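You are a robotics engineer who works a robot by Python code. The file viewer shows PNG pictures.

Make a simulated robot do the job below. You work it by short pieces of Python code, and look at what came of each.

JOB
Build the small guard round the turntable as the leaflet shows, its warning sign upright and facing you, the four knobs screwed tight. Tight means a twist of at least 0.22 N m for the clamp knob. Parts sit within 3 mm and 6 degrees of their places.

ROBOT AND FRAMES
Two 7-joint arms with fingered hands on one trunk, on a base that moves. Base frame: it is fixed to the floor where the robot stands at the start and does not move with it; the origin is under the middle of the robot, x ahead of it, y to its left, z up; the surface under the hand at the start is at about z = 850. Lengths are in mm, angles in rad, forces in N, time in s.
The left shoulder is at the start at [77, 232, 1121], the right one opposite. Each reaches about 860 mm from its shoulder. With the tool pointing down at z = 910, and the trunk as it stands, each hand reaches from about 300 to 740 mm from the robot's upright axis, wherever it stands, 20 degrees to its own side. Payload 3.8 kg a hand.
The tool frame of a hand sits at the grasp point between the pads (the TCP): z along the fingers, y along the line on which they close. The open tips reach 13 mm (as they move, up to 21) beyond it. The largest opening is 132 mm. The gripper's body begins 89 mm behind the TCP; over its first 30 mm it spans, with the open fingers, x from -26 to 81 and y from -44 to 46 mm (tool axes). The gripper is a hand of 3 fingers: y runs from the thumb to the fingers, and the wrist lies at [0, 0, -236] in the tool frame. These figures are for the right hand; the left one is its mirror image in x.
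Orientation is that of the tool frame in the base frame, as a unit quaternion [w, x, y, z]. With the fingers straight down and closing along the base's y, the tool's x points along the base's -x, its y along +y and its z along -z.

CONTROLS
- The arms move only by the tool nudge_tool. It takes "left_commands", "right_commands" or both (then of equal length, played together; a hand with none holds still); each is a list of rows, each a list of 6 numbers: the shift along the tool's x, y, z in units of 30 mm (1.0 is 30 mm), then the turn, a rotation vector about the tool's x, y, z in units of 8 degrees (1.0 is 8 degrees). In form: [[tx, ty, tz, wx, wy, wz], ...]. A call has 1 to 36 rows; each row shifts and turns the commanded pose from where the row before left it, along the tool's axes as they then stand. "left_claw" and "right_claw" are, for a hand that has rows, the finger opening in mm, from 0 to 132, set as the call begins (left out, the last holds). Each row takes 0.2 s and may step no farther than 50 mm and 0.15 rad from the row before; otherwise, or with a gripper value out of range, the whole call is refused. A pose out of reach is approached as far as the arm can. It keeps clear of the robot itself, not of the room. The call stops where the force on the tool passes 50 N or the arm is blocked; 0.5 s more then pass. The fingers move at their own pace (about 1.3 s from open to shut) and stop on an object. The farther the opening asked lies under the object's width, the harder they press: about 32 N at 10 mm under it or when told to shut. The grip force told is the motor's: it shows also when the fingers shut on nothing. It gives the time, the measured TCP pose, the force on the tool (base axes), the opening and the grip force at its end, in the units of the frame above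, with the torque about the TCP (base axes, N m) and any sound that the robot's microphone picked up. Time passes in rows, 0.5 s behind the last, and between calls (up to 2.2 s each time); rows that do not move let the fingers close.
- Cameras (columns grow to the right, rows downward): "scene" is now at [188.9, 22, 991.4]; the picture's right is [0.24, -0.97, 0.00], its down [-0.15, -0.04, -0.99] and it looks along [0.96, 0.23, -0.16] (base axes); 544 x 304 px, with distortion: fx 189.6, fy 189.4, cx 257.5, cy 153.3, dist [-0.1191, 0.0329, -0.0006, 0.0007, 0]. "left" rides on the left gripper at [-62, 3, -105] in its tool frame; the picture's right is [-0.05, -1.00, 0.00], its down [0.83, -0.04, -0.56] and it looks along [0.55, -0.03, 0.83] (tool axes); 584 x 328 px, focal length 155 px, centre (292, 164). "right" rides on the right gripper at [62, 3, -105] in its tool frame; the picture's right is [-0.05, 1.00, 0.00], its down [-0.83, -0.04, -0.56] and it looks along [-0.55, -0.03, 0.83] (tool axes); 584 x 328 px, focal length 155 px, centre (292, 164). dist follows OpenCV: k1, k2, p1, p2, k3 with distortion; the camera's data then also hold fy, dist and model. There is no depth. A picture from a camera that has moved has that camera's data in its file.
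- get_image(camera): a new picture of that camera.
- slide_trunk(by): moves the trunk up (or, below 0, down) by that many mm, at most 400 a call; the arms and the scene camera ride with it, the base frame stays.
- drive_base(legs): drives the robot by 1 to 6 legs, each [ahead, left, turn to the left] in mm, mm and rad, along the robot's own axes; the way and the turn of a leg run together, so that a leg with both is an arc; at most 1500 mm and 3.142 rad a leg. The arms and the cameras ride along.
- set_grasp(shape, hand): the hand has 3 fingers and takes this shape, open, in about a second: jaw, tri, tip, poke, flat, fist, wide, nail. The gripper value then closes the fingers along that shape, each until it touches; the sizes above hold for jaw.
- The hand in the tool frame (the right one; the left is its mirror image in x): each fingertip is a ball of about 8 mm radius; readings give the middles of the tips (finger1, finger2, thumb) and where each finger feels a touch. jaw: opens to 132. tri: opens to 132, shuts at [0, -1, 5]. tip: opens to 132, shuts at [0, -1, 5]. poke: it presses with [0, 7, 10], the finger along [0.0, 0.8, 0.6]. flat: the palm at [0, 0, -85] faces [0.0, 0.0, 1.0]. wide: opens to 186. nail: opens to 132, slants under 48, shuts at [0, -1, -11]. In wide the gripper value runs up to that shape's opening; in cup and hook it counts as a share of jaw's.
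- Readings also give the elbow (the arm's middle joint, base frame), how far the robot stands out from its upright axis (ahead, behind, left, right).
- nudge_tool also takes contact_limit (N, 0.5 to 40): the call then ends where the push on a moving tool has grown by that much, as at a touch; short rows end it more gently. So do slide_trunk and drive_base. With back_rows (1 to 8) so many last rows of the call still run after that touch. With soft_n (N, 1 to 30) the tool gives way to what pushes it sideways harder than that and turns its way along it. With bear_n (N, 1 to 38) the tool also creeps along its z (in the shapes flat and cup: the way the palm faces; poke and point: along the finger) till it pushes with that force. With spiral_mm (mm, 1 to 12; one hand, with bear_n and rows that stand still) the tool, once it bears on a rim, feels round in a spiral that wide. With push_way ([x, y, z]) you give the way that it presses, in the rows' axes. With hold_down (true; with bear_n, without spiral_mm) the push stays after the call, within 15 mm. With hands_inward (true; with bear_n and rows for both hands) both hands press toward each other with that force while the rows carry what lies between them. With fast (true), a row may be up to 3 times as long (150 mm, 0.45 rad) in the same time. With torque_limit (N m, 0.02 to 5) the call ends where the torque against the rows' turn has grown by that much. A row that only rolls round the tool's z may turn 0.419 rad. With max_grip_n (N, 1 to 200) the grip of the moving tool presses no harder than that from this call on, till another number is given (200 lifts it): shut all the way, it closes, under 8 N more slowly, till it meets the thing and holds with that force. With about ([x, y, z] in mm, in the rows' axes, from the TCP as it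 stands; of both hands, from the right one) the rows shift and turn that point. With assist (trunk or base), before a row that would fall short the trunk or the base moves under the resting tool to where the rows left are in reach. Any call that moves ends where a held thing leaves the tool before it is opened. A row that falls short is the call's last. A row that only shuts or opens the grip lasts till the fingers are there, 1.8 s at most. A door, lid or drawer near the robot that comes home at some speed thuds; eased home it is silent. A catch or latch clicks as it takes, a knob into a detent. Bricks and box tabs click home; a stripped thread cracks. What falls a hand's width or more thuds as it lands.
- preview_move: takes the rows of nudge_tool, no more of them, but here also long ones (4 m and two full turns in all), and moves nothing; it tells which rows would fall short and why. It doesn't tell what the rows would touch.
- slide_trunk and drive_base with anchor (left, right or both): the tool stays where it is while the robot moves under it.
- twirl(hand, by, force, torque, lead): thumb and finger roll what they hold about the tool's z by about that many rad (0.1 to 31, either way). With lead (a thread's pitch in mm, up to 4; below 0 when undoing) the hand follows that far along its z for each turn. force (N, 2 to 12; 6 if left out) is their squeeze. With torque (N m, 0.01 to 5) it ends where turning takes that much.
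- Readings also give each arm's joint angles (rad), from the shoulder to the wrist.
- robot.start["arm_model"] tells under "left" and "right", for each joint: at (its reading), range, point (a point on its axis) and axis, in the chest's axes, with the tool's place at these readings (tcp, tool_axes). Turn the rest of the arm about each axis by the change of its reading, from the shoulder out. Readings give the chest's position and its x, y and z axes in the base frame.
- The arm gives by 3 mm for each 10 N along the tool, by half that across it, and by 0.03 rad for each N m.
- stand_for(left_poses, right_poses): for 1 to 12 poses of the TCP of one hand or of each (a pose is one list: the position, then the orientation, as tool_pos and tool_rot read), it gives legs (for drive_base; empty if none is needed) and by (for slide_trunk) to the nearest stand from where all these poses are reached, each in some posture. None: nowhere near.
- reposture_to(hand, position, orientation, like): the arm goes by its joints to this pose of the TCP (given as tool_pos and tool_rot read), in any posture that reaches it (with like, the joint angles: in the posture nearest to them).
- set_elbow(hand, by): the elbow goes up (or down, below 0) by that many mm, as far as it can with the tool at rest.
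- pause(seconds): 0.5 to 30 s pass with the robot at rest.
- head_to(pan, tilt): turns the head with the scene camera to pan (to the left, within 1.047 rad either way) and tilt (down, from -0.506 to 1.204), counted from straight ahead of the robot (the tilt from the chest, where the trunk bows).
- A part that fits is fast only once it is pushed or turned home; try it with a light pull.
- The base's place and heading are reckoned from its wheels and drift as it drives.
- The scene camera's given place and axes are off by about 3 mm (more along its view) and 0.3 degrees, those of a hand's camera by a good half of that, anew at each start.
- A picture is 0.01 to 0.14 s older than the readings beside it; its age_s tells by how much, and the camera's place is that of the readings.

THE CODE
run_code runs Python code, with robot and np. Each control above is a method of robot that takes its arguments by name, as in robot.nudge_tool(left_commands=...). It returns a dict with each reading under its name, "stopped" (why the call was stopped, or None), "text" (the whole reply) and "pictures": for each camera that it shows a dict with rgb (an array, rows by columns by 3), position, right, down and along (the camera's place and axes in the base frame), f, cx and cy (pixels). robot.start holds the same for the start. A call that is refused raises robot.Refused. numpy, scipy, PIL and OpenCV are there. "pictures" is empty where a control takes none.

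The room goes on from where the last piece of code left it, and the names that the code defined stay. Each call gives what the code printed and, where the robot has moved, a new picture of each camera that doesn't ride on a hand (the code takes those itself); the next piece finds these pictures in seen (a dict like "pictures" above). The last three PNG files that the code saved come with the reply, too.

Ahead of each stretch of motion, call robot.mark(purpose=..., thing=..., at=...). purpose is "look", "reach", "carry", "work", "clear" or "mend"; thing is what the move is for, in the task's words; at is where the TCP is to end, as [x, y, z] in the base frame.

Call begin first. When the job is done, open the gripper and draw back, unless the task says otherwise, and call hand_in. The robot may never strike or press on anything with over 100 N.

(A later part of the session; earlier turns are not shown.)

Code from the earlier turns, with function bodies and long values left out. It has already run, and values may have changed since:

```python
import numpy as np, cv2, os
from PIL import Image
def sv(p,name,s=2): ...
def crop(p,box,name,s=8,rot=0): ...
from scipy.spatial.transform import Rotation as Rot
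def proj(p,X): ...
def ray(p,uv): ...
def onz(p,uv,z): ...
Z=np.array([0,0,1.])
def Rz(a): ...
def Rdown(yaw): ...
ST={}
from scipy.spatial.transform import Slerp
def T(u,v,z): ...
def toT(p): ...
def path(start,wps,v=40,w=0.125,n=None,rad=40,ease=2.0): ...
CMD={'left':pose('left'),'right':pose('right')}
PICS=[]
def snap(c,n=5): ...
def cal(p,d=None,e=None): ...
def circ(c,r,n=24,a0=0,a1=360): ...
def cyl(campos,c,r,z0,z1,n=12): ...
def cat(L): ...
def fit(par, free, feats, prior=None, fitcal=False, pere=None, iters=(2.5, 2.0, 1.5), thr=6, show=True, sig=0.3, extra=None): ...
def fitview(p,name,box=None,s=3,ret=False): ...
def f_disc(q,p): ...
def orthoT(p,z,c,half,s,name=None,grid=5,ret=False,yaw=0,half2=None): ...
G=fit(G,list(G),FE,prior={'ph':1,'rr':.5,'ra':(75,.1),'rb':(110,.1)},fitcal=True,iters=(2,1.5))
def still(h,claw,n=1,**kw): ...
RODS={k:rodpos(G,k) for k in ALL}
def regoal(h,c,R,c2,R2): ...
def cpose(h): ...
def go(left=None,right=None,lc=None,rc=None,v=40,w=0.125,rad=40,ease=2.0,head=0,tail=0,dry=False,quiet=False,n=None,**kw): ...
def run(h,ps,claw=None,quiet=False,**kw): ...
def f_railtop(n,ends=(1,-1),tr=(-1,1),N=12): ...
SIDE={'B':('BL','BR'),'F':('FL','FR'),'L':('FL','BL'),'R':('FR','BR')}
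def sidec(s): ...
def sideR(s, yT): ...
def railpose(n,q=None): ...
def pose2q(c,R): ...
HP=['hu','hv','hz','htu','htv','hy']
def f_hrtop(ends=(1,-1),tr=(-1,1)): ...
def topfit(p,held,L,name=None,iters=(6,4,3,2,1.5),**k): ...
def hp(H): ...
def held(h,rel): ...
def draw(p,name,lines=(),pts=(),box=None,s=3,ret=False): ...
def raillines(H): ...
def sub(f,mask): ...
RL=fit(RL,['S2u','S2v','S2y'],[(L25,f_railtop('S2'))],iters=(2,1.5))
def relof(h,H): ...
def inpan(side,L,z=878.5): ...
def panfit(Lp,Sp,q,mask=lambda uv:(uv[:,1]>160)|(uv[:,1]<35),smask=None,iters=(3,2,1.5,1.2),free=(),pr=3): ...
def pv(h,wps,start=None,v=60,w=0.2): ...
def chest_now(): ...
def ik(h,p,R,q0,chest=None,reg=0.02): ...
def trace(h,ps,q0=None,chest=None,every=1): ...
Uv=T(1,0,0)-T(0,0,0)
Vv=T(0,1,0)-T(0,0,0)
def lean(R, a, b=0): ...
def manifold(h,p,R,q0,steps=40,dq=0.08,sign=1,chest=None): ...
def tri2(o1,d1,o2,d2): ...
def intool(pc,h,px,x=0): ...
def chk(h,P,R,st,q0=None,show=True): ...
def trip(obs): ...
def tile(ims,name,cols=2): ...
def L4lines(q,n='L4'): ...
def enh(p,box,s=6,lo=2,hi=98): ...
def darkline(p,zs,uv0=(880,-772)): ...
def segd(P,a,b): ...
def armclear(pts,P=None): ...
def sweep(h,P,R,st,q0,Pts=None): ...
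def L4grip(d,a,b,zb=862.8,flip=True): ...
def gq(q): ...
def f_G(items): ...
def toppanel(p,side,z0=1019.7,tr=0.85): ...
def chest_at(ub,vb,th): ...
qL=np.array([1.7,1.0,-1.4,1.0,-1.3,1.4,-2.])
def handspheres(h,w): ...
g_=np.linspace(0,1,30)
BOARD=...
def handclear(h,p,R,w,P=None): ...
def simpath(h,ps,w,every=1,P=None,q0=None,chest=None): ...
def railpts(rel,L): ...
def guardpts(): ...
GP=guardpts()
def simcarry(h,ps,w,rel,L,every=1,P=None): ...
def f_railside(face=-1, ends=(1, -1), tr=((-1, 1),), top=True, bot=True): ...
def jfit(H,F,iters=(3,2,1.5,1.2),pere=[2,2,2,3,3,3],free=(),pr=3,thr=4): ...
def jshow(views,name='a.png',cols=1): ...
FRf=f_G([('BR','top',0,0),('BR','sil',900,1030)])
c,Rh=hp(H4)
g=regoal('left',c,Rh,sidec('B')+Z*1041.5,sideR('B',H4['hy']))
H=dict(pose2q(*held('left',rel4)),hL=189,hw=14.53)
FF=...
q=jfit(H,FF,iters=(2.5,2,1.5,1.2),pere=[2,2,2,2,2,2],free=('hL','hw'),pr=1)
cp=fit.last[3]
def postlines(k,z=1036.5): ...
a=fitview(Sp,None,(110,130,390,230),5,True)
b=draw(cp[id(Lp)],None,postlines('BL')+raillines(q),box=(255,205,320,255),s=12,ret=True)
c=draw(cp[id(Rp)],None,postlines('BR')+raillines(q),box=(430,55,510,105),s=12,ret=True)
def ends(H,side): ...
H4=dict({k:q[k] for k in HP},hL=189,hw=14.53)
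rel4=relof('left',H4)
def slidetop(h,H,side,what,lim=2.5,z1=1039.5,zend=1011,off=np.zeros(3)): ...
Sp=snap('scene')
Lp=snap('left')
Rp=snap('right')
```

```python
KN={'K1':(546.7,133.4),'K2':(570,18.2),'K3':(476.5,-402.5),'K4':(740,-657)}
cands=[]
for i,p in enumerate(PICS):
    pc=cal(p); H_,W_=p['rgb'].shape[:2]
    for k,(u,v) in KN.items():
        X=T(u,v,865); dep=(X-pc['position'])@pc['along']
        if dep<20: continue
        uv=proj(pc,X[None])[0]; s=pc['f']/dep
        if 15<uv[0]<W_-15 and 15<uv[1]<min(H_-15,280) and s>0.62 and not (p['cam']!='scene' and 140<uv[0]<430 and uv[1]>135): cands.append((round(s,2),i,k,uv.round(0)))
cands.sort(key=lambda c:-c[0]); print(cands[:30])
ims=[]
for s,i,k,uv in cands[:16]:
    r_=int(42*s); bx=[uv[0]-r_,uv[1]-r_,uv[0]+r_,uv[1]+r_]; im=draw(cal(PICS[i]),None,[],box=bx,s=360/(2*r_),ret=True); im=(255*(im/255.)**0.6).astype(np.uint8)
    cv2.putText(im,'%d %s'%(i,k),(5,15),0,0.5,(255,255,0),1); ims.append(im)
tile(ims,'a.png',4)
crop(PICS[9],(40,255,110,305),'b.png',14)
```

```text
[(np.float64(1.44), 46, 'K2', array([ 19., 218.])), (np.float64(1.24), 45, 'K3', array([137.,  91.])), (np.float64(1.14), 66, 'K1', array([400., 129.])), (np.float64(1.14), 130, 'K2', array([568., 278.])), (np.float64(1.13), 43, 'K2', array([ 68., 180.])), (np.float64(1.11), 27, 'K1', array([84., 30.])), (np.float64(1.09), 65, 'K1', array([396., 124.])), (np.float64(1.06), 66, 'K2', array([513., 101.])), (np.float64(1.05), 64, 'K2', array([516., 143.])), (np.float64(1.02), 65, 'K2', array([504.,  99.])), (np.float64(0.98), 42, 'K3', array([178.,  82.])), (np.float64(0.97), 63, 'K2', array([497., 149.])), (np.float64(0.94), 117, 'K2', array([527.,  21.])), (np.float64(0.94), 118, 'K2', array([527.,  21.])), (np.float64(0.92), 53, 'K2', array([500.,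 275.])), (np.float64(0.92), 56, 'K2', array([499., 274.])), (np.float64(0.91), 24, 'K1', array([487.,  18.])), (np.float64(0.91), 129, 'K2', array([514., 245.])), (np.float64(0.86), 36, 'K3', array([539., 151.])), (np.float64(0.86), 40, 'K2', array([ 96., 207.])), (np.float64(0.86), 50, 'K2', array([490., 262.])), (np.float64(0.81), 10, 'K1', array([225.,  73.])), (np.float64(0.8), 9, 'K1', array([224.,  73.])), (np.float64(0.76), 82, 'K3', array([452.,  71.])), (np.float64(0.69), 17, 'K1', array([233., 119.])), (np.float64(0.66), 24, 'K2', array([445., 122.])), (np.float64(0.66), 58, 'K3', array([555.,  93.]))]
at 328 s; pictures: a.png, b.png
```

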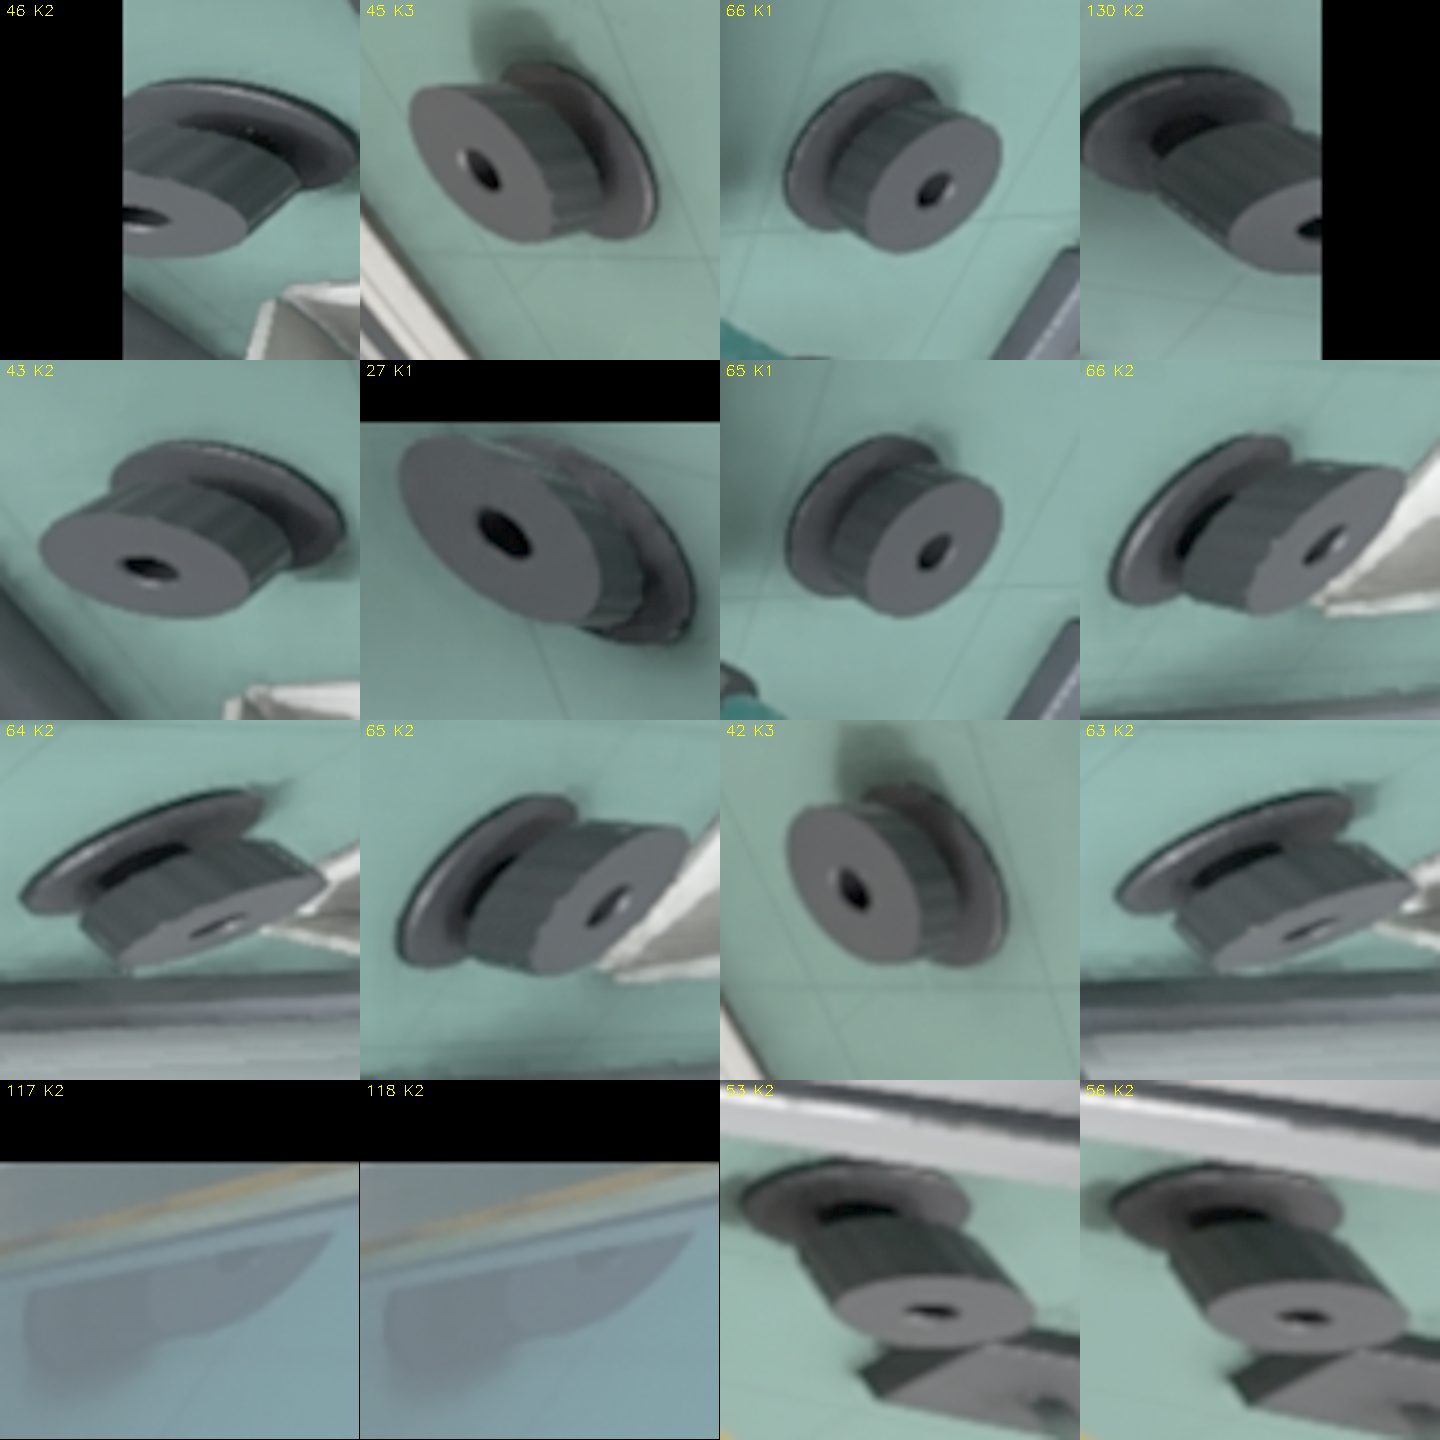

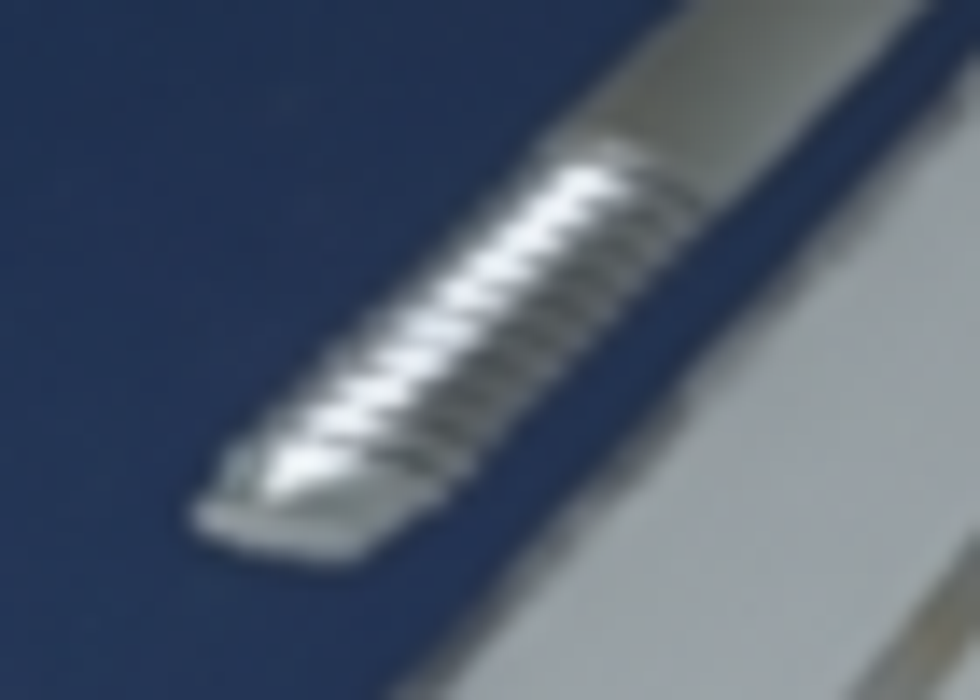

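```python
p9=cal(PICS[9]); zs=np.arange(1015,1056,0.1)
best=None
for k in RODS:
    uv=proj(p9,np.array([RODS[k]+Z*1040]))[0]; print(k,uv.round(0))
d=(p9['position']-RODS['BR']); d[2]=0; d/=np.linalg.norm(d)
for k in ('BL',):
    d=(p9['position']-RODS[k]); d[2]=0; d/=np.linalg.norm(d)
    rows=[]
    for ang in np.linspace(-1.3,1.3,27):
        e=Rz(np.degrees(ang))@d; uv=proj(p9,np.array([RODS[k]+e*3.9+Z*z for z in zs]))-.5
        rows.append(cv2.remap(PICS[9]['rgb'],uv[None,:,0].astype(np.float32),uv[None,:,1].astype(np.float32),cv2.INTER_CUBIC)[0])
    im=np.array(rows); im=cv2.resize(im,(len(zs)*3,270),interpolation=cv2.INTER_CUBIC)
    for z in range(1015,1056,5): cv2.putText(im,str(z),(int((z-1015)*30),12),0,0.4,(255,255,0),1); cv2.line(im,(int((z-1015)*30),14),(int((z-1015)*30),30),(255,0,255),1)
    Image.fromarray(im).save('b.png')
def f_knob(k,parts=('top','hole','flange','side'),pre=''):
    def f(q,p):
        c=T(q[k+'u'],q[k+'v'],0); dv=c-p['position']; d=np.degrees(np.arctan2(dv[1],dv[0])); L=[]
        if 'top' in parts: L.append(circ(c+Z*q['kz'],q['kr'],14,d-80,d+80))
        if 'topn' in parts: L.append(circ(c+Z*q['kz'],q['kr'],10,d+180-60,d+180+60))
        if 'hole' in parts: L.append(circ(c+Z*q['kz'],q['khr'],10,0,324))
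        if 'flange' in parts: L.append(circ(c+Z*q['fz'],q['fr'],12,d+180-70,d+180+70))
        if 'gbot' in parts: L.append(circ(c+Z*q['gz'],q['kr'],8,d+180-45,d+180+45))
        if 'side' in parts: L+=cyl(p['position'],c,q['kr'],q['kz']-9,q['kz']-1,4)
        return cat(L)
    return f
KQ=dict(kz=879,kr=17.5,khr=4.2,fz=851,fr=22,gz=864); 
for k,(u,v) in KN.items(): KQ[k+'u']=u; KQ[k+'v']=v
print('K1',trip([(PICS[66],(400+(935-900)/360*96,129+(190-180)/360*96)),(PICS[27],(84+(505-540)/360*92,30+(533-540)/360*92))]))
print('K2',trip([(PICS[43],(68+(150-180)/360*94,180+(568-540)/360*94)),(PICS[66],(513+(1326-1260)/360*88,101+(543-540)/360*88)),(PICS[53],(500+(932-900)/360*76,275+(1311-1260)/360*76))]))
print('K3',trip([(PICS[45],(137+(483-540)/360*104,91+(172-180)/360*104)),(PICS[42],(178+(852-900)/360*82,82+(890-900)/360*82))]))
```

```text
FL [-151.  268.]
FR [ 79. 337.]
BL [ 80. 273.]
BR [184. 338.]
K1 (array([547.9, 133.8, 874.7]), [array([0. , 0.1]), array([0.1, 0. ])])
K2 (array([571.6,  17.8, 874.1]), [array([-0. , -0.2]), array([-0.1,  0.1]), array([-0.2,  0.1])])
K3 (array([ 478.6, -405.3,  873.8]), [array([-0.2, -0.3]), array([0.1, 0.3])])
at 328 s; pictures: b.png
```

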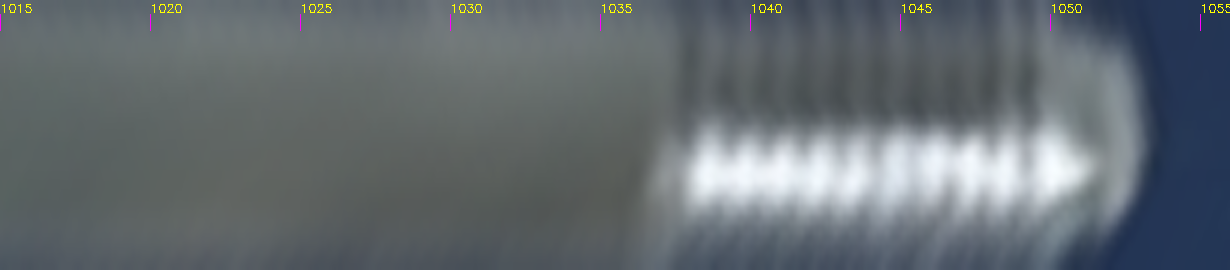

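```python
KQ.update(K1u=547.9,K1v=133.8,K2u=571.6,K2v=17.8,K3u=478.6,K3v=-405.3,kz=874.3,kr=16,khr=4,fr=20.5,fz=851,gz=861)
for p in PICS: p.pop('e',None) if p is Sp or p is Lp or p is Rp else None
V_=[(66,'K1'),(27,'K1'),(43,'K2'),(45,'K3'),(42,'K3'),(129,'K2')]
F=[(PICS[i],f_knob(k,('top','topn','hole','flange'))) for i,k in V_]
KQ2=fit(KQ,['kz','kr','khr','fr','K1u','K1v','K2u','K2v','K3u','K3v'],F,iters=(3,2,1.5,1.2),thr=3,pere=[1,1,1,2,2,2])
cp=fit.last[3]
def knoblines(c,q,R=np.eye(3)):
    t=np.linspace(0,2*np.pi,25); ring=lambda r,z:np.array([c+R@[r*np.cos(a),r*np.sin(a),z] for a in t])
    return [(ring(q['kr'],q['kz']-850.5),(255,0,0)),(ring(q['kr'],q['gz']-850.5),(255,255,0)),(ring(q['fr'],0.5),(0,255,0)),(ring(q['fr'],3),(0,255,255)),(ring(q['khr'],q['kz']-850.5),(255,0,0))]
ims=[]
for i,k in V_:
    pc=cp[id(PICS[i])]; c=T(KQ2[k+'u'],KQ2[k+'v'],850.5); uv=proj(pc,(c+Z*14)[None])[0]; r_=int(38*pc['f']/((c-pc['position'])@pc['along']))
    im=draw(dict(pc,rgb=(255*(pc['rgb']/255.)**0.6).astype(np.uint8)),None,knoblines(c,KQ2),box=[uv[0]-r_,uv[1]-r_,uv[0]+r_,uv[1]+r_],s=500/(2*r_),ret=True); ims.append(im)
tile(ims,'a.png',3)
```

```text
kz=873.84(0.15) kr=15.49(0.05) khr=4.00(0.05) fr=20.09(0.13) K1u=547.38(0.81) K1v=133.05(0.79) K2u=570.70(0.92) K2v=17.10(0.81) K3u=478.22(0.86) K3v=-405.42(0.76)
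med|res|px [(46, 0.07), (45, 0.08), (46, 0.08), (46, 0.1), (46, 0.08), (46, 0.1)]
 e left [-0.18  0.19 -0.42 -0.11  0.28  0.14]
 e left [-0.25 -0.17  0.69 -0.25 -0.18  0.03]
 e left [-0.2  -0.17 -0.26 -0.19 -0.12 -0.48]
 e right [-0.07 -0.17  0.2  -0.05  0.26  0.16]
 e right [ 0.09  0.12 -0.12 -0.21 -0.06  0.04]
 e left [-0.27 -0.24 -0.03 -0.04  1.06  0.44]
at 328 s; pictures: a.png
```

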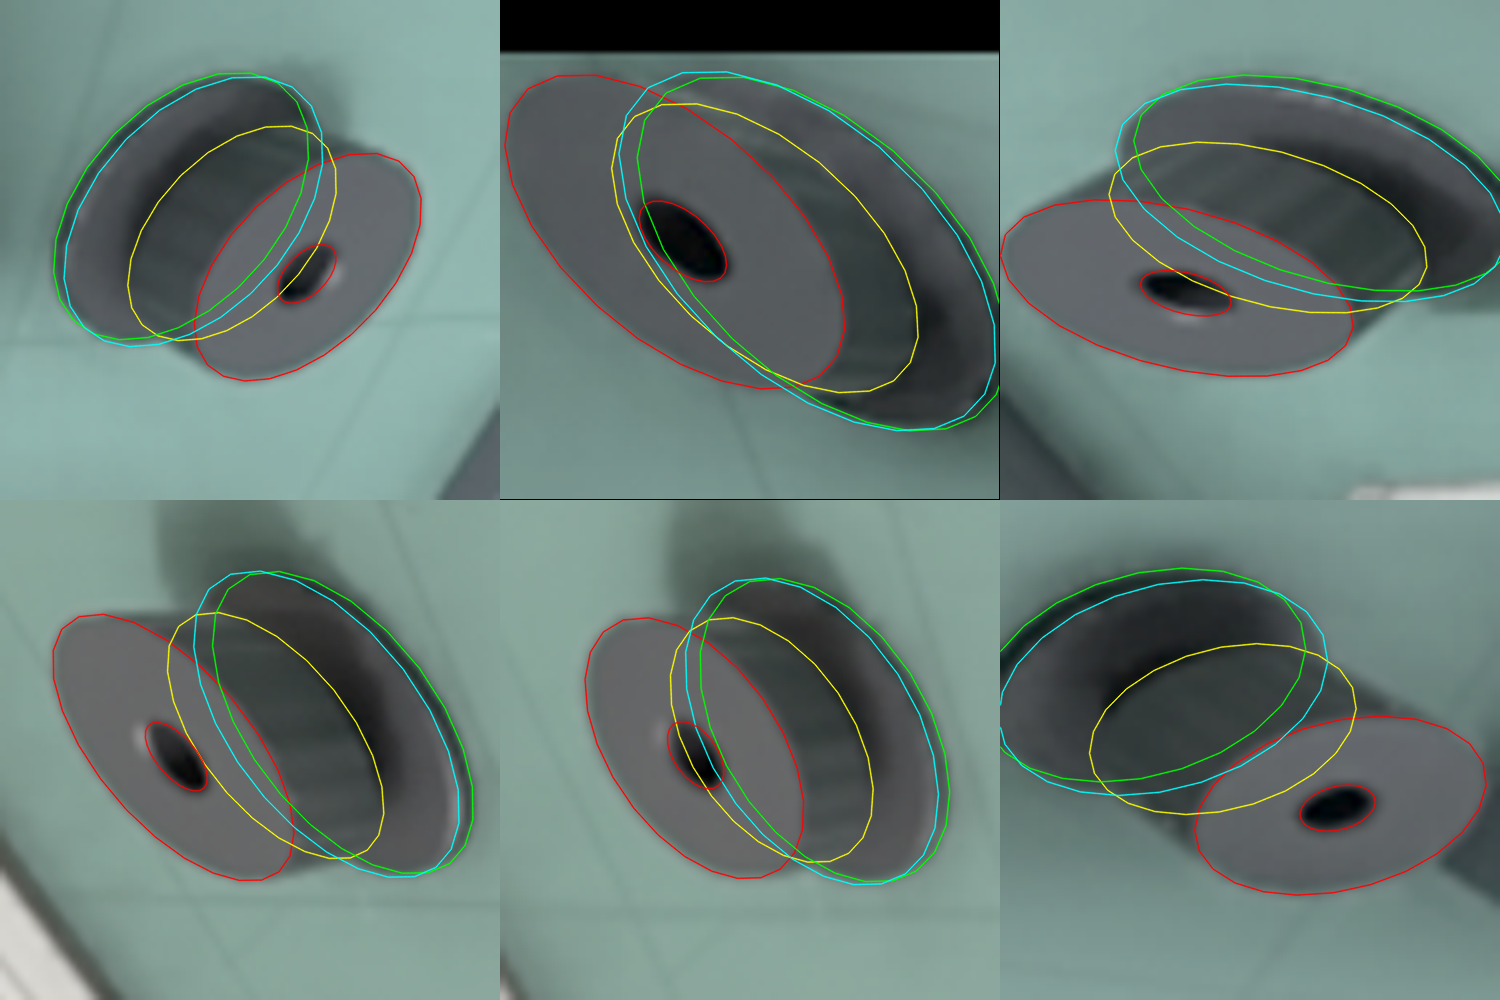

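```python
KQ=dict(KQ2)
print(ST['chest position'],ST['robot x, y, heading'])
def rgrip(h,n,yawT,a=0,b=0,d=0,zb=863.3):
    # a,b: wrist lean toward +u,+v (about the rail's own axes); d: grip offset along the rail's yaw direction
    y=RL[n+'y']; yy=21.2+y; yy+=180*np.round((yawT-yy)/180); k=y-90*np.round(y/90); Rr=Rz(k)
    R=Rr@lean(Rr.T@Rdown(yy),a,b); c=T(RL[n+'u'],RL[n+'v'],zb)+Rz(y)@Uv*d
    return c-R[:,2]*4.3+R[:,1]*0.3,R
P2,R2g=rgrip('right','L2',22,a=-6,d=-3)
wr=[(T(505,-580,1020),R2g,60),(P2+Z*42,R2g)]
simpath('right',path(CMD['right'],wr+[(P2,R2g)],35,0.125),46,2)
pv('right',wr+[(P2,R2g)])
qR=np.array([1.8,1.0,-1.3,1.2,1.8,-1.6,-1.])
for st in [(100,-310,30),(95,-320,33)]:
    print(st)
    chk('right',T(338.7,-93.7,1035),lean(Rdown(111.5),0,-6),st,qR)
    chk('right',T(413,17,1035),Rdown(21.5),st,qR)
    chk('right',T(414,-203,1035),Rdown(21.5),st,qR)
    for n,yw,a,b in (('S3',10,0,0),('S4',111,-5,0),('S4',-68,-5,0)):
        P,R=rgrip('right',n,yw,a,b); chk('right',P,R,st,qR); print('      ',n,sweep('right',P,R,st,qR,BOARD),handclear('right',P,R,44))
    chk('right',T(740,-657,872),Rdown(21.5),st,qR); print('      K4',sweep('right',T(740,-657,872),Rdown(21.5),st,qR,BOARD))
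    chk('left',T(547,133,872),Rdown(111.5),st,qL); chk('left',T(571,17,872),Rdown(111.5),st,qL); print('      K2',sweep('left',T(571,17,872),Rdown(111.5),st,qL,np.vstack([GP,GP+Z*10])))
```

```text
[114.2, -0.0, 1165.9] [112.8, 1.0, -0.002]
0 [ 486. -444. 1174.] err 0 j4 1.43 {'obs': 201, 'back': 352, 'right': 270, 'table': 309} arm 297 elb [ 231. -535. 1280.]
2 [ 491. -484. 1129.] err 0 j4 1.45 {'obs': 178, 'back': 350, 'right': 230, 'table': 264} arm 267 elb [ 213. -553. 1257.]
4 [ 498. -529. 1078.] err 0 j4 1.43 {'obs': 152, 'back': 347, 'right': 184, 'table': 212} arm 242 elb [ 196. -567. 1234.]
6 [ 506. -572. 1024.] err 0 j4 1.36 {'obs': 134, 'back': 343, 'right': 142, 'table': 159} arm 228 elb [ 186. -575. 1211.]
8 [ 520. -603.  965.] err 0 j4 1.21 {'obs': 119, 'back': 328, 'right': 110, 'table': 100} arm 205 elb [ 199. -571. 1184.]
10 [ 534. -625.  902.] err 0 j4 1.03 {'obs': 109, 'back': 314, 'right': 88, 'table': 36} arm 184 elb [ 218. -561. 1154.]
12 [ 536. -627.  868.] err 0 j4 0.98 {'obs': 101, 'back': 313, 'right': 86, 'table': 2} arm 173 elb [ 223. -556. 1137.]
7 rows: every row is in reach
right fingertips at the last pose, as now bent (base frame): [[707.0, -374.0, 860.0], [729.0, -365.0, 863.0], [739.0, -420.0, 863.0]]
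(100, -310, 30)
   right [ 339.  -94. 1035.] err 0 q=[ 2.05  0.58 -1.29  1.98  1.8  -1.43 -0.78] min j4 0.53 elbow [ 531. -347. 1282.]
   right [ 413.   17. 1035.] err 0 q=[ 2.17  0.32 -1.51  1.25  1.98 -1.46  0.29] min j6 0.54 elbow [ 475. -275. 1291.]
   right [ 414. -203. 1035.] err 0 q=[ 2.16  0.97 -1.52  2.19  1.97 -1.33  0.55] min j4 0.33 elbow [ 545. -465. 1330.]
   right [ 752. -524.  868.] err 0 q=[ 1.42  1.57 -1.55  1.48  1.8  -1.17 -0.67] min j6 0.84 elbow [ 520. -678. 1215.]
       S3 j4 1.48 1105:21 1130:21 1152:21 1170:21 1187:21 1201:21 1214:21 1227:21 1240:21 1253:21 1266:20 1280:20 {'obs': 27, 'back': 86, 'right': 191, 'table': 3}
   right [ 808. -664.  868.] err 0 q=[ 1.21  1.61 -1.44  1.1   1.93 -1.11 -2.92] min j7 0.08 elbow [ 507. -699. 1201.]
       S4 j4 1.10 1113:160 1132:161 1150:160 1165:160 1178:160 1190:160 1200:159 1210:159 1219:158 1228:157 {'obs': 168, 'back': 11, 'right': 30, 'table': 0}
   right [ 808. -664.  868.] err 0 q=[ 1.36  1.61 -1.66  1.09  2.01 -1.07  0.2 ] min j5 0.85 elbow [ 511. -692. 1212.]
       S4 j4 1.09 1134:161 1152:160 1167:160 1180:160 1191:160 1201:159 1211:158 1220:158 1229:157 1238:155 1247:153 {'obs': 165, 'back': 16, 'right': 72, 'table': 1}
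   right [ 740. -657.  872.] err 0 q=[ 1.35  1.77 -1.65  1.4   1.95 -1.09 -1.23] min j2 0.79 elbow [ 477. -723. 1235.]
      K4 j4 1.40 1180:143 1195:143 1206:143 1215:143 1222:143 1229:143 1235:143 1241:143 1247:143 1255:143 1263:143
   left [547. 133. 872.] err 0 q=[ 1.72  0.69 -1.61  1.01 -1.35  1.3   0.13] min j6 0.70 elbow [ 257.  141. 1180.]
   left [571.  17. 872.] err 0 q=[ 1.79  0.52 -1.63  1.08 -1.36  1.29  0.38] min j6 0.72 elbow [ 293.   96. 1184.]
      K2 j4 1.08 1053:-12 1072:0 1093:8 1115:15 1139:21 1162:27 1184:32 1205:33 1224:33 1240:33 1253:33 1263:33 1270:33
(95, -320, 33)
   right [ 339.  -94. 1035.] err 0 q=[ 2.03  0.61 -1.29  1.98  1.79 -1.43 -0.76] min j4 0.53 elbow [ 533. -345. 1281.]
   right [ 413.   17. 1035.] err 0 q=[ 2.15  0.36 -1.51  1.25  1.97 -1.47  0.3 ] min j6 0.53 elbow [ 478. -274. 1289.]
   right [ 414. -203. 1035.] err 0 q=[ 2.15  1.   -1.52  2.19  1.96 -1.35  0.57] min j4 0.32 elbow [ 551. -463. 1327.]
   right [ 752. -524.  868.] err 0 q=[ 1.41  1.63 -1.57  1.5   1.82 -1.14 -0.66] min j6 0.86 elbow [ 524. -679. 1221.]
       S3 j4 1.50 1122:21 1146:21 1166:21 1182:21 1196:21 1209:21 1221:21 1232:21 1243:21 1255:21 1267:20 1280:20 {'obs': 27, 'back': 86, 'right': 191, 'table': 3}
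   right [ 808. -664.  868.] err 0 q=[ 1.2   1.67 -1.49  1.13  1.98 -1.08 -2.92] min j7 0.08 elbow [ 510. -700. 1210.]
       S4 j4 1.13 1132:161 1151:161 1167:161 1180:160 1191:160 1201:160 1210:159 1218:159 1226:158 1234:157 {'obs': 168, 'back': 11, 'right': 30, 'table': 0}
   right [ 808. -664.  868.] err 0 q=[ 1.67  1.64 -2.16  1.12 -0.93  0.95 -3.  ] min j7 0.00 elbow [ 521. -678. 1238.]
       S4 j4 1.12 1185:160 1195:160 1205:159 1213:159 1221:158 1229:158 1237:157 {'obs': 165, 'back': 16, 'right': 72, 'table': 1}
   right [ 740. -657.  872.] err 0 q=[ 1.35  1.83 -1.69  1.43  1.97 -1.07 -1.22] min j2 0.74 elbow [ 481. -723. 1242.]
      K4 j4 1.43 1206:143 1215:143 1223:143 1228:143 1233:143 1238:143 1242:143 1246:143 1251:143 1256:143 1262:143
   left [547. 133. 872.] err 0 q=[ 1.73  0.56 -1.59  0.82 -1.34  1.34  0.02] min j6 0.67 elbow [ 255.  109. 1170.]
   left [571.  17. 872.] err 0 q=[ 1.79  0.42 -1.61  0.93 -1.35  1.32  0.28] min j6 0.69 elbow [ 284.   68. 1177.]
      K2 j4 0.93 1065:-25 1080:-7 1098:5 1117:11 1137:17 1157:23 1176:28 1194:32 1210:33 1224:33 1235:33 1244:33 1250:33
at 328 s; pictures: scene
```

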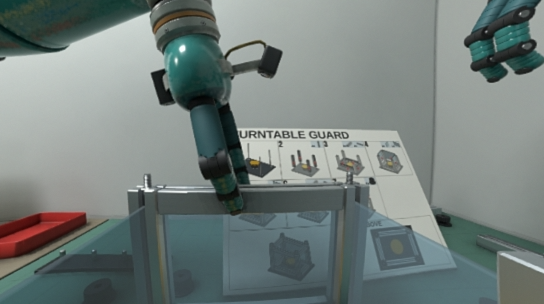

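```python
print('leaflet top-right',trip([(Rp,(299,240.5)),(Sp,(397.3,130.7))]))
for h in ('left','right'): CMD[h]=(cpose(h)[0],CMD[h][1]) if h=='left' else cpose(h)
p,R=CMD['left']; Rpk=Rdown(-21)
wl=[(p+Z*(1092-p[2]),R,25),(T(560,40,1105),Slerp([0,1],Rot.from_matrix([R,Rpk]))(0.6).as_matrix(),40),(T(660,105,1110),Rpk)]
P2,R2g=rgrip('right','L2',22,a=-3,d=-1)
wr=[(T(505,-580,1020),R2g,60),(P2+Z*42,R2g)]
simpath('left',path(CMD['left'],wl,35,0.125),46,2,P=np.vstack([BOARD,GP]))
if go(left=wl,right=wr,dry=True,v=35):
    robot.mark(purpose="reach",thing="long top rail (front)",at=P2.tolist())
    r=go(left=wl,right=wr,lc=48,rc=46,v=35,head=2,ease=2.5)
    Rp=snap('right'); Sp=snap('scene'); Lp=snap('left')
    q2=fit(RL,['L2u','L2v','L2y'],[(Rp,sub(f_railtop('L2'),lambda uv:uv[:,1]>5))],iters=(5,4,3,2,1.5)); fitview(Rp,'b.png',(200,0,400,260),4); sv(Sp,'a.png')
```

```text
leaflet top-right (array([ 712.6, -463.3, 1115.2]), [array([0.1, 0.1]), array([0.1, 0.1])])
0 [ 488.  -75. 1039.] err 0 j4 2.33 {'obs': 24, 'back': 338, 'right': 653, 'table': 172} arm 135 elb [ 531.  277. 1231.]
2 [ 493.  -66. 1090.] err 0 j4 2.26 {'obs': 59, 'back': 332, 'right': 661, 'table': 223} arm 182 elb [ 524.  283. 1256.]
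4 [ 522.  -20. 1098.] err 0 j4 2.20 {'obs': 53, 'back': 301, 'right': 700, 'table': 233} arm 191 elb [ 507.  315. 1262.]
6 [ 556.   30. 1104.] err 0 j4 2.10 {'obs': 54, 'back': 268, 'right': 746, 'table': 238} arm 207 elb [ 489.  341. 1265.]
8 [ 605.   70. 1107.] err 0 j4 1.91 {'obs': 94, 'back': 218, 'right': 786, 'table': 242} arm 199 elb [ 485.  348. 1263.]
10 [ 653.  101. 1110.] err 0 j4 1.69 {'obs': 121, 'back': 158, 'right': 819, 'table': 245} arm 197 elb [ 491.  340. 1261.]
11 [ 660.  105. 1110.] err 0 j4 1.66 {'obs': 121, 'back': 150, 'right': 824, 'table': 246} arm 198 elb [ 493.  338. 1261.]
12 rows: every row is in reach
 left at [ 660.   105.6 1109.8]  (goal-at [ 0.  -0.6  0.2], rot [-0.25 -0.23 -0.08])
 right at [ 540.6 -626.2  910.6]  (goal-at [-2.2 -1.  -1. ], rot [ 0.16 -0.07  0.24])
  t=332.7 left F=[-0.5 -0.9  0. ] M=[ 0.01 -0.03  0.01] w=48.1 g=0.0 q=[1.71, 1.42, -1.07, 1.65, -1.31, 1.84, -1.26] elb=[ 492.  340. 1262.] right F=[-0.4  0.1  0.5] M=[-0.    0.02 -0.01] w=46.5 g=0.0 q=[1.52, 1.02, -1.28, 0.89, 1.64, -1.43, -1.76] elb=[ 242. -546. 1167.]
L2u=543.57(0.26) L2v=-626.18(0.12) L2y=0.21(0.13)
med|res|px [(30, 0.42)]
at 333 s; pictures: scene, b.png, a.png
```

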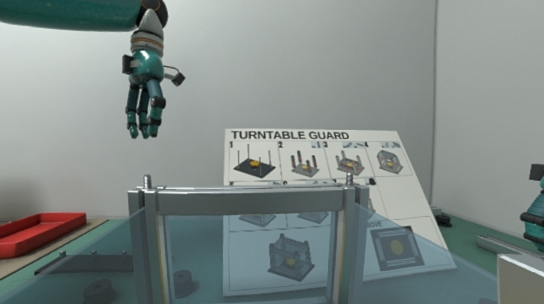

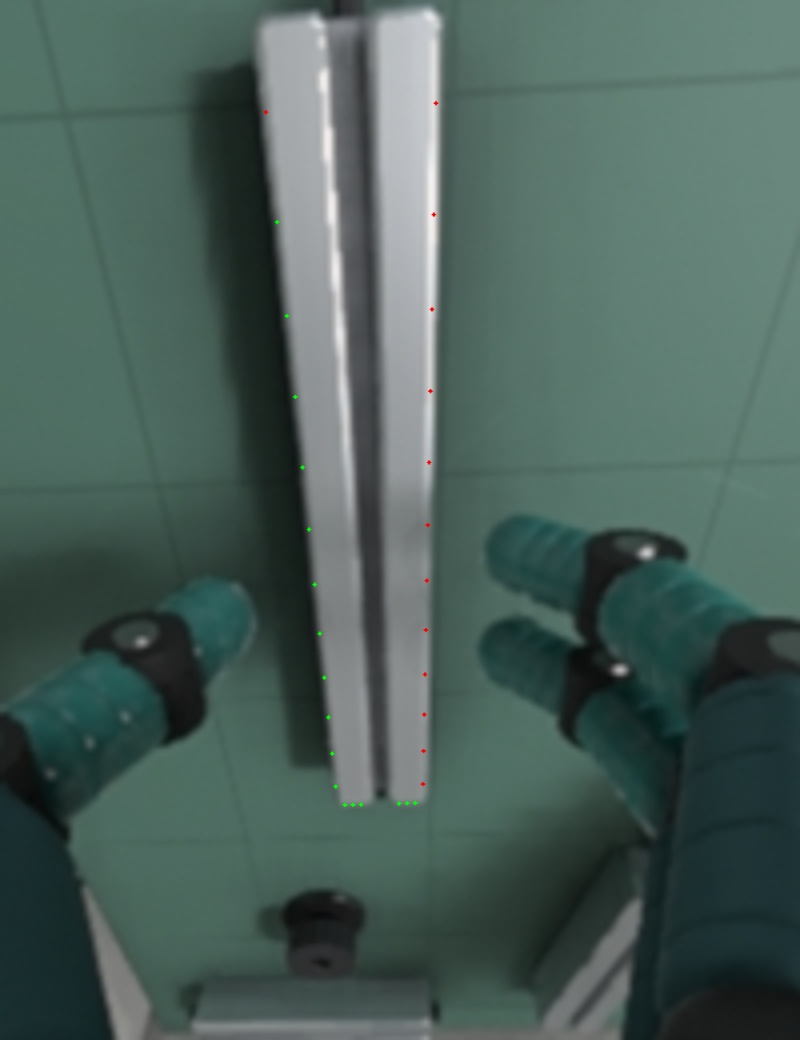

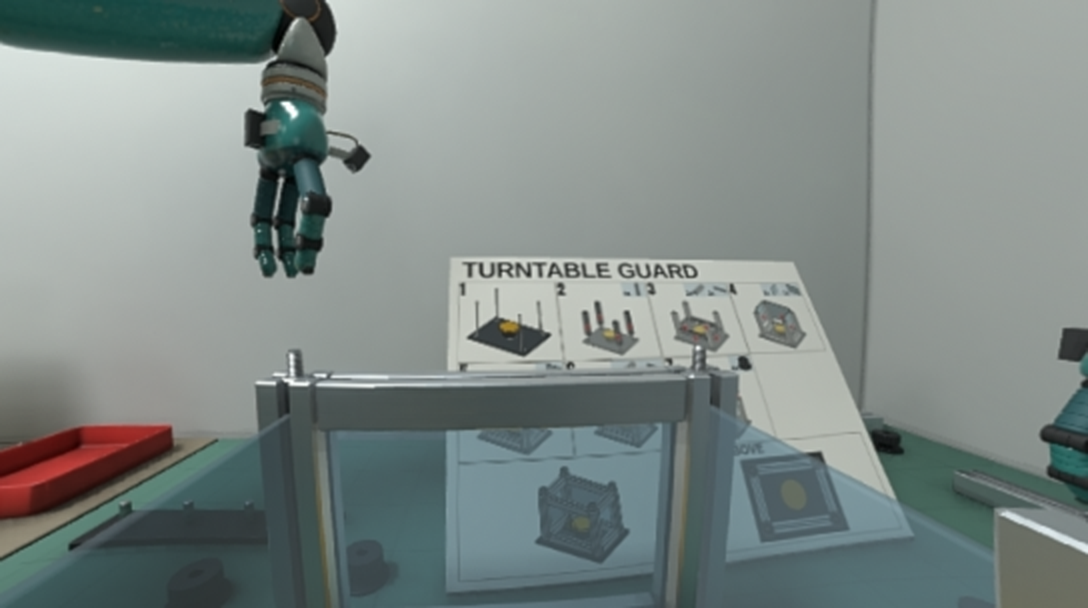

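```python
q2=fit(dict(q2,L2u=541,L2v=-625.7,rz=875),['L2u','L2v','L2y','rz','rw'],[(Rp,f_railtop('L2'))],prior={'rw':(14.6,0.3)},iters=(4,3,2,1.5)); fitview(Rp,'b.png',(200,0,400,260),4)
c=ray(cal(Rp),(280.7,240.6)); print('K4 hole',toT(onz(cal(Rp),(280.7,240.6),873.9+q2['rz']-872.9)))
tile([orthoT(Rp,850.5+q2['rz']-872.9,(640,-600),200,2,None,grid=50,ret=True,half2=200)],'a.png',1)
```

```text
L2u=537.54(3.39) L2v=-625.77(0.07) L2y=0.50(0.08) rz=878.02(2.85) rw=14.60(0.30)
med|res|px [(30, 0.1)]
K4 hole [ 730.81733414 -652.45830661  879.016025  ]
at 333 s; pictures: b.png, a.png
```

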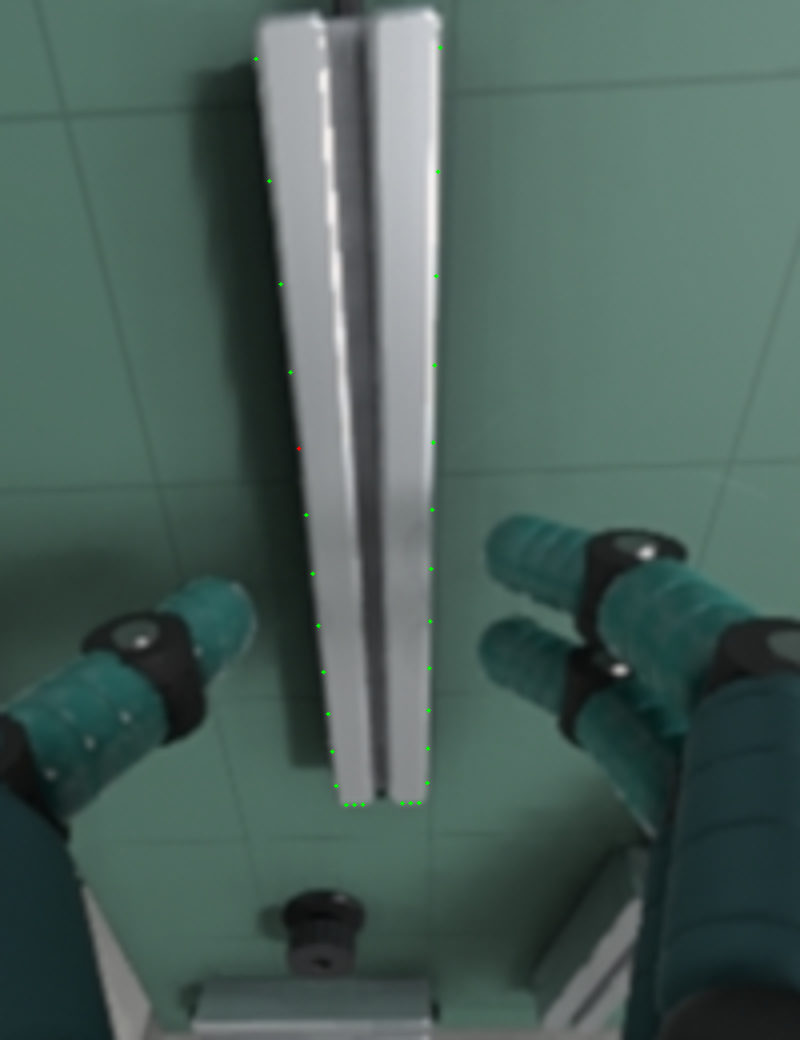

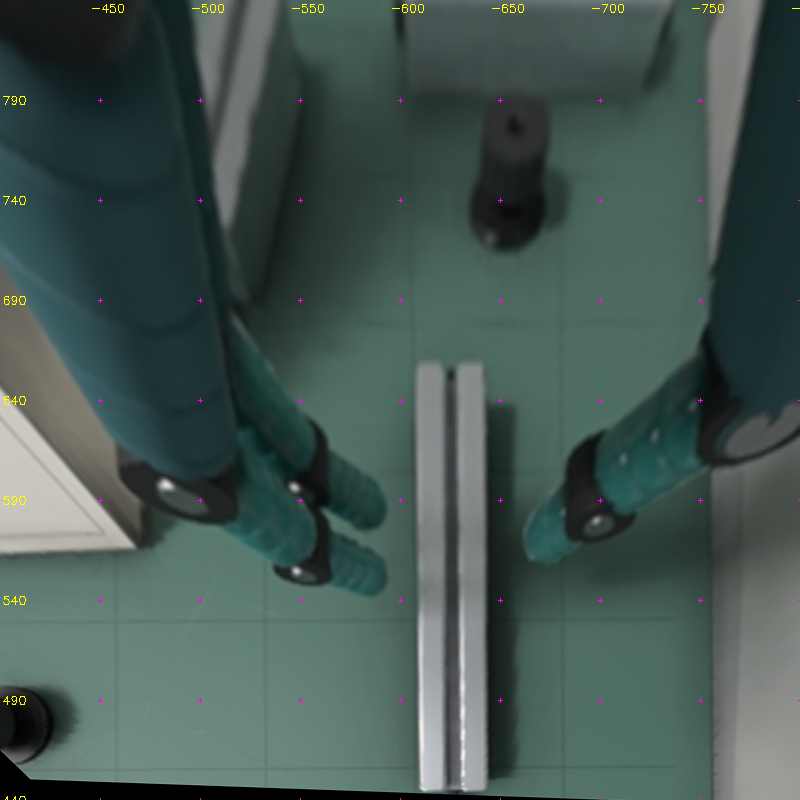

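```python
for z in (871,873,875,877,879):
    a=toT(onz(cal(Rp),(272.5,3.9),z)); a2=toT(onz(cal(Rp),(301,2.6),z)); b=toT(onz(cal(Rp),(295.5,201),z)); a=(a+a2)/2
    print(z,a.round(1),b.round(1),'len',np.linalg.norm(a-b).round(1),'mid',((a+b)/2).round(1))
crop(Rp,(255,0,320,25),'a.png',16)
```

```text
871 [ 447.  -626.5  871. ] [ 640.1 -625.2  871. ] len 193.1 mid [ 543.6 -625.9  871. ]
873 [ 447.3 -626.5  873. ] [ 637.8 -625.2  873. ] len 190.4 mid [ 542.6 -625.8  873. ]
875 [ 447.7 -626.5  875. ] [ 635.4 -625.2  875. ] len 187.7 mid [ 541.5 -625.8  875. ]
877 [ 448.  -626.4  877. ] [ 633.  -625.1  877. ] len 185.0 mid [ 540.5 -625.8  877. ]
879 [ 448.4 -626.4  879. ] [ 630.7 -625.1  879. ] len 182.3 mid [ 539.5 -625.8  879. ]
at 333 s; pictures: a.png
```

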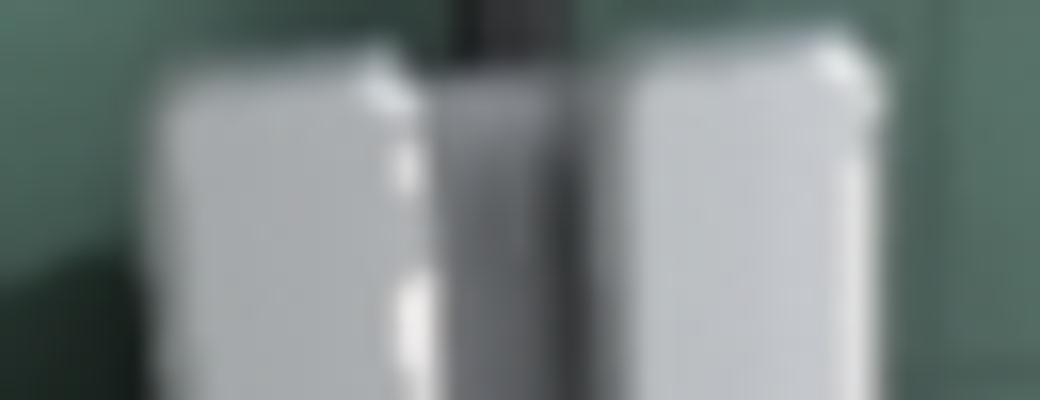

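```python
RL.update(L2u=541.8,L2v=-625.8,L2y=0.45)
P2,R2g=rgrip('right','L2',22,a=-3,d=0,zb=864.6)
robot.mark(purpose="reach",thing="long top rail (front)",at=P2.tolist())
r=go(right=[(P2+Z*22,R2g,5),(P2,R2g)],v=6,ease=1.5,contact_limit=4)
if not r['stopped']:
    r=still('right',14)
    Rp=snap('right')
    c,Rr=railpose('L2'); H2=topfit(Rp,(c+Z*1.0,Rr),189,name='b.png',ends=(1,),tr=(-0.7,1))
```

```text
right at [ 541.1 -627.2  868.9]  (goal-at [0.5 1.7 0. ], rot [0.2  0.07 0.2 ])
  t=335.1 right F=[ 0.1  0.2 -0.5] M=[0.   0.   0.02] w=46.5 g=0.1 q=[1.48, 0.99, -1.32, 0.87, 1.66, -1.35, -1.76] elb=[ 245. -545. 1151.]
  t=336.2 right F=[-0.2  0.5 -0.6] M=[0.   0.01 0.01] w=26.8 g=32.2 q=[1.48, 0.99, -1.32, 0.87, 1.66, -1.35, -1.76] elb=[ 245. -544. 1152.]
    > left_mean force: [0.2, -0.19, 0.07]
    > right_mean force: [-0.02, 0.02, -0.17]
    > right_touch: [[12.1, 15.0, 4.8], [-11.5, 15.8, 5.3], [1.3, -14.1, 3.7]]
   tips [[11.7, 20.4, 4.2], [-11.9, 20.0, 5.0], [-0.4, -19.6, 4.1]]
hu=541.42(1.24) hv=-627.00(0.25) hz=853.36(0.33) htu=0.87(0.39) htv=0.78(0.72) hy=0.48(0.06)
med|res|px [(42, 0.08)]
at 336 s; pictures: scene, b.png
```

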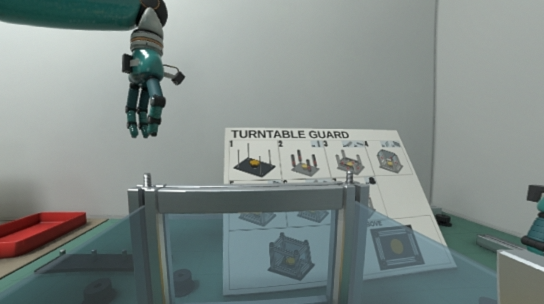

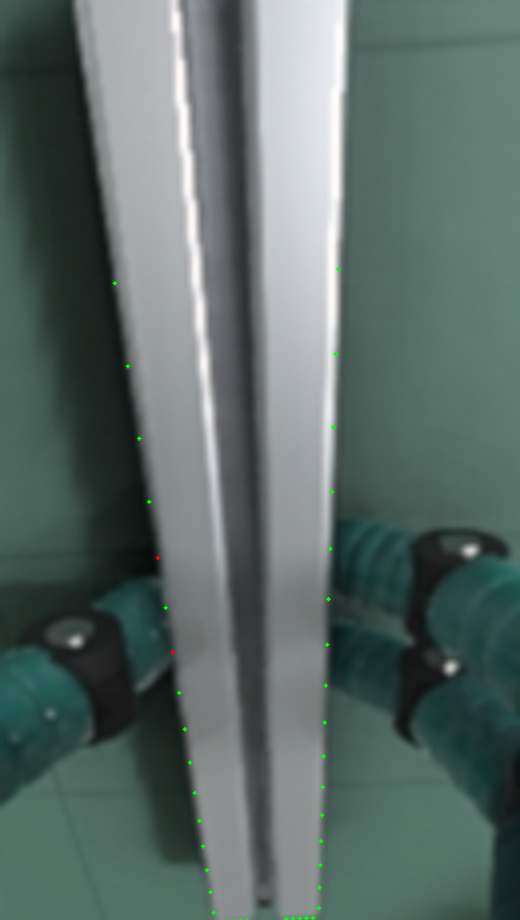

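```python
H2=dict(H2,htu=0,htv=0,hz=852.5,hu=541.8); rel2=relof('right',H2)
cA,cB,cC,cD=T(552,-48,851),T(700,-44,1117),T(712.6,-463.3,1115.2),T(566,-468,851)
BOARD=np.array([(cA*(1-a)+cB*a)*(1-b)+(cD*(1-a)+cC*a)*b for a in g_ for b in np.linspace(0,1,60)]+[T(735-45*a,v,851+230*a) for a in g_ for v in (-130,-385)])
p,R=CMD['right']; Rq=Rz(60-21.65)@R
wr=[(p+Z*70-Uv*10,R,40),(T(480,-500,1050),Rz(12)@R,60),(T(440,-300,1102),Rz(30)@R,60),(T(415,-161,1098),Rq)]
simcarry('right',path(CMD['right'],wr,38,0.125),30,rel2,189,2)
go(right=wr,dry=True,v=38)
def arcleg(ub,vb,th):
    x,y,hd=ST['robot x, y, heading']; cur=toT(np.array([x,y,0])); th0=np.degrees(hd)-21.2
    dth=np.radians(th-th0); m=np.radians(th0)+dth/2; d=np.array([ub,vb])-cur[:2]; s=np.sinc(dth/2/np.pi)
    return [float((d[0]*np.cos(m)+d[1]*np.sin(m))/s),float((-d[0]*np.sin(m)+d[1]*np.cos(m))/s),float(dth)]
print(arcleg(72,-275,30))
st=(72,-275,30)
for n,yw,a,b in (('S3',10,0,-6),('S4',-68,-4,0)):
    P,R_=rgrip('right',n,yw,a,b); chk('right',P,R_,st,qR); print('      ',n,sweep('right',P,R_,st,qR,BOARD),handclear('right',P,R_,44))
chk('right',T(737,-654,872),Rdown(21.5),st,qR)
chk('left',T(547,133,872),Rdown(111.5),st,qL); chk('left',T(571,17,872),Rdown(111.5),st,qL); print('      K2',sweep('left',T(571,17,872),Rdown(111.5),st,qL,np.vstack([GP,GP+Z*10])))
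```

```text
0 [ 540. -627.  878.] err 0 hand {'obs': 112, 'back': 303, 'right': 91, 'table': 13} handG 352 arm 174 part: leaf 144 guard 395 back 243 right 139
2 [ 528. -618.  940.] err 0 hand {'obs': 126, 'back': 315, 'right': 100, 'table': 75} handG 342 arm 196 part: leaf 136 guard 385 back 254 right 148
4 [ 507. -568.  990.] err 0 hand {'obs': 124, 'back': 336, 'right': 150, 'table': 125} handG 292 arm 204 part: leaf 81 guard 334 back 274 right 188
6 [ 487. -513. 1035.] err 0 hand {'obs': 143, 'back': 357, 'right': 205, 'table': 170} handG 240 arm 225 part: leaf 69 guard 271 back 295 right 235
8 [ 470. -447. 1064.] err 0 hand {'obs': 170, 'back': 374, 'right': 272, 'table': 198} handG 184 arm 248 part: leaf 92 guard 195 back 313 right 290
10 [ 455. -377. 1082.] err 0 hand {'obs': 187, 'back': 389, 'right': 344, 'table': 217} handG 127 arm 267 part: leaf 113 guard 116 back 330 right 351
12 [ 441. -306. 1097.] err 0 hand {'obs': 202, 'back': 404, 'right': 417, 'table': 232} handG 82 arm 284 part: leaf 133 guard 55 back 347 right 412
14 [ 428. -234. 1100.] err 0 hand {'obs': 212, 'back': 415, 'right': 490, 'table': 235} handG 67 arm 295 part: leaf 147 guard 36 back 364 right 479
16 [ 417. -170. 1098.] err 0 hand {'obs': 217, 'back': 423, 'right': 549, 'table': 233} handG 62 arm 302 part: leaf 157 guard 35 back 378 right 538
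17 [ 415. -161. 1098.] err 0 hand {'obs': 218, 'back': 424, 'right': 558, 'table': 233} handG 63 arm 303 part: leaf 158 guard 33 back 380 right 546
18 rows: every row is in reach
[-52.99016334470887, -239.86378944730737, 0.8956085770210966]
   right [ 751. -525.  868.] err 0 q=[ 1.37  1.59 -1.55  1.31  1.97 -1.1  -0.93] min j5 0.89 elbow [ 487. -651. 1212.]
       S3 j4 1.31 1114:50 1136:50 1156:50 1172:50 1186:50 1199:50 1211:50 1222:50 1233:50 1245:50 1256:50 1267:50 {'obs': 46, 'back': 89, 'right': 186, 'table': 0}
   right [ 809. -664.  868.] err 0 q=[ 1.27  1.47 -1.54  0.71  2.07 -1.2  -0.03] min j4 0.67 elbow [ 504. -631. 1178.]
       S4 j4 0.71 1113:159 1125:159 1137:160 1148:160 1158:159 1168:158 1177:156 1185:155 1193:152 1199:150 1205:146 1210:142 {'obs': 174, 'back': 16, 'right': 72, 'table': 1}
   right [ 737. -654.  872.] err 0 q=[ 1.3   1.71 -1.61  1.19  2.02 -1.14 -1.39] min j5 0.84 elbow [ 462. -679. 1222.]
   left [547. 133. 872.] err 0 q=[ 1.74  0.56 -1.61  0.89 -1.34  1.33  0.14] min j6 0.68 elbow [ 256.  144. 1174.]
   left [571.  17. 872.] err 0 q=[ 1.8   0.37 -1.62  0.9  -1.34  1.32  0.35] min j6 0.69 elbow [ 289.   88. 1176.]
      K2 j4 0.90 1068:-11 1083:1 1100:8 1118:14 1137:20 1156:25 1175:29 1192:33 1208:33 1221:33 1232:33 1241:33 1246:33
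at 336 s; pictures: scene
```

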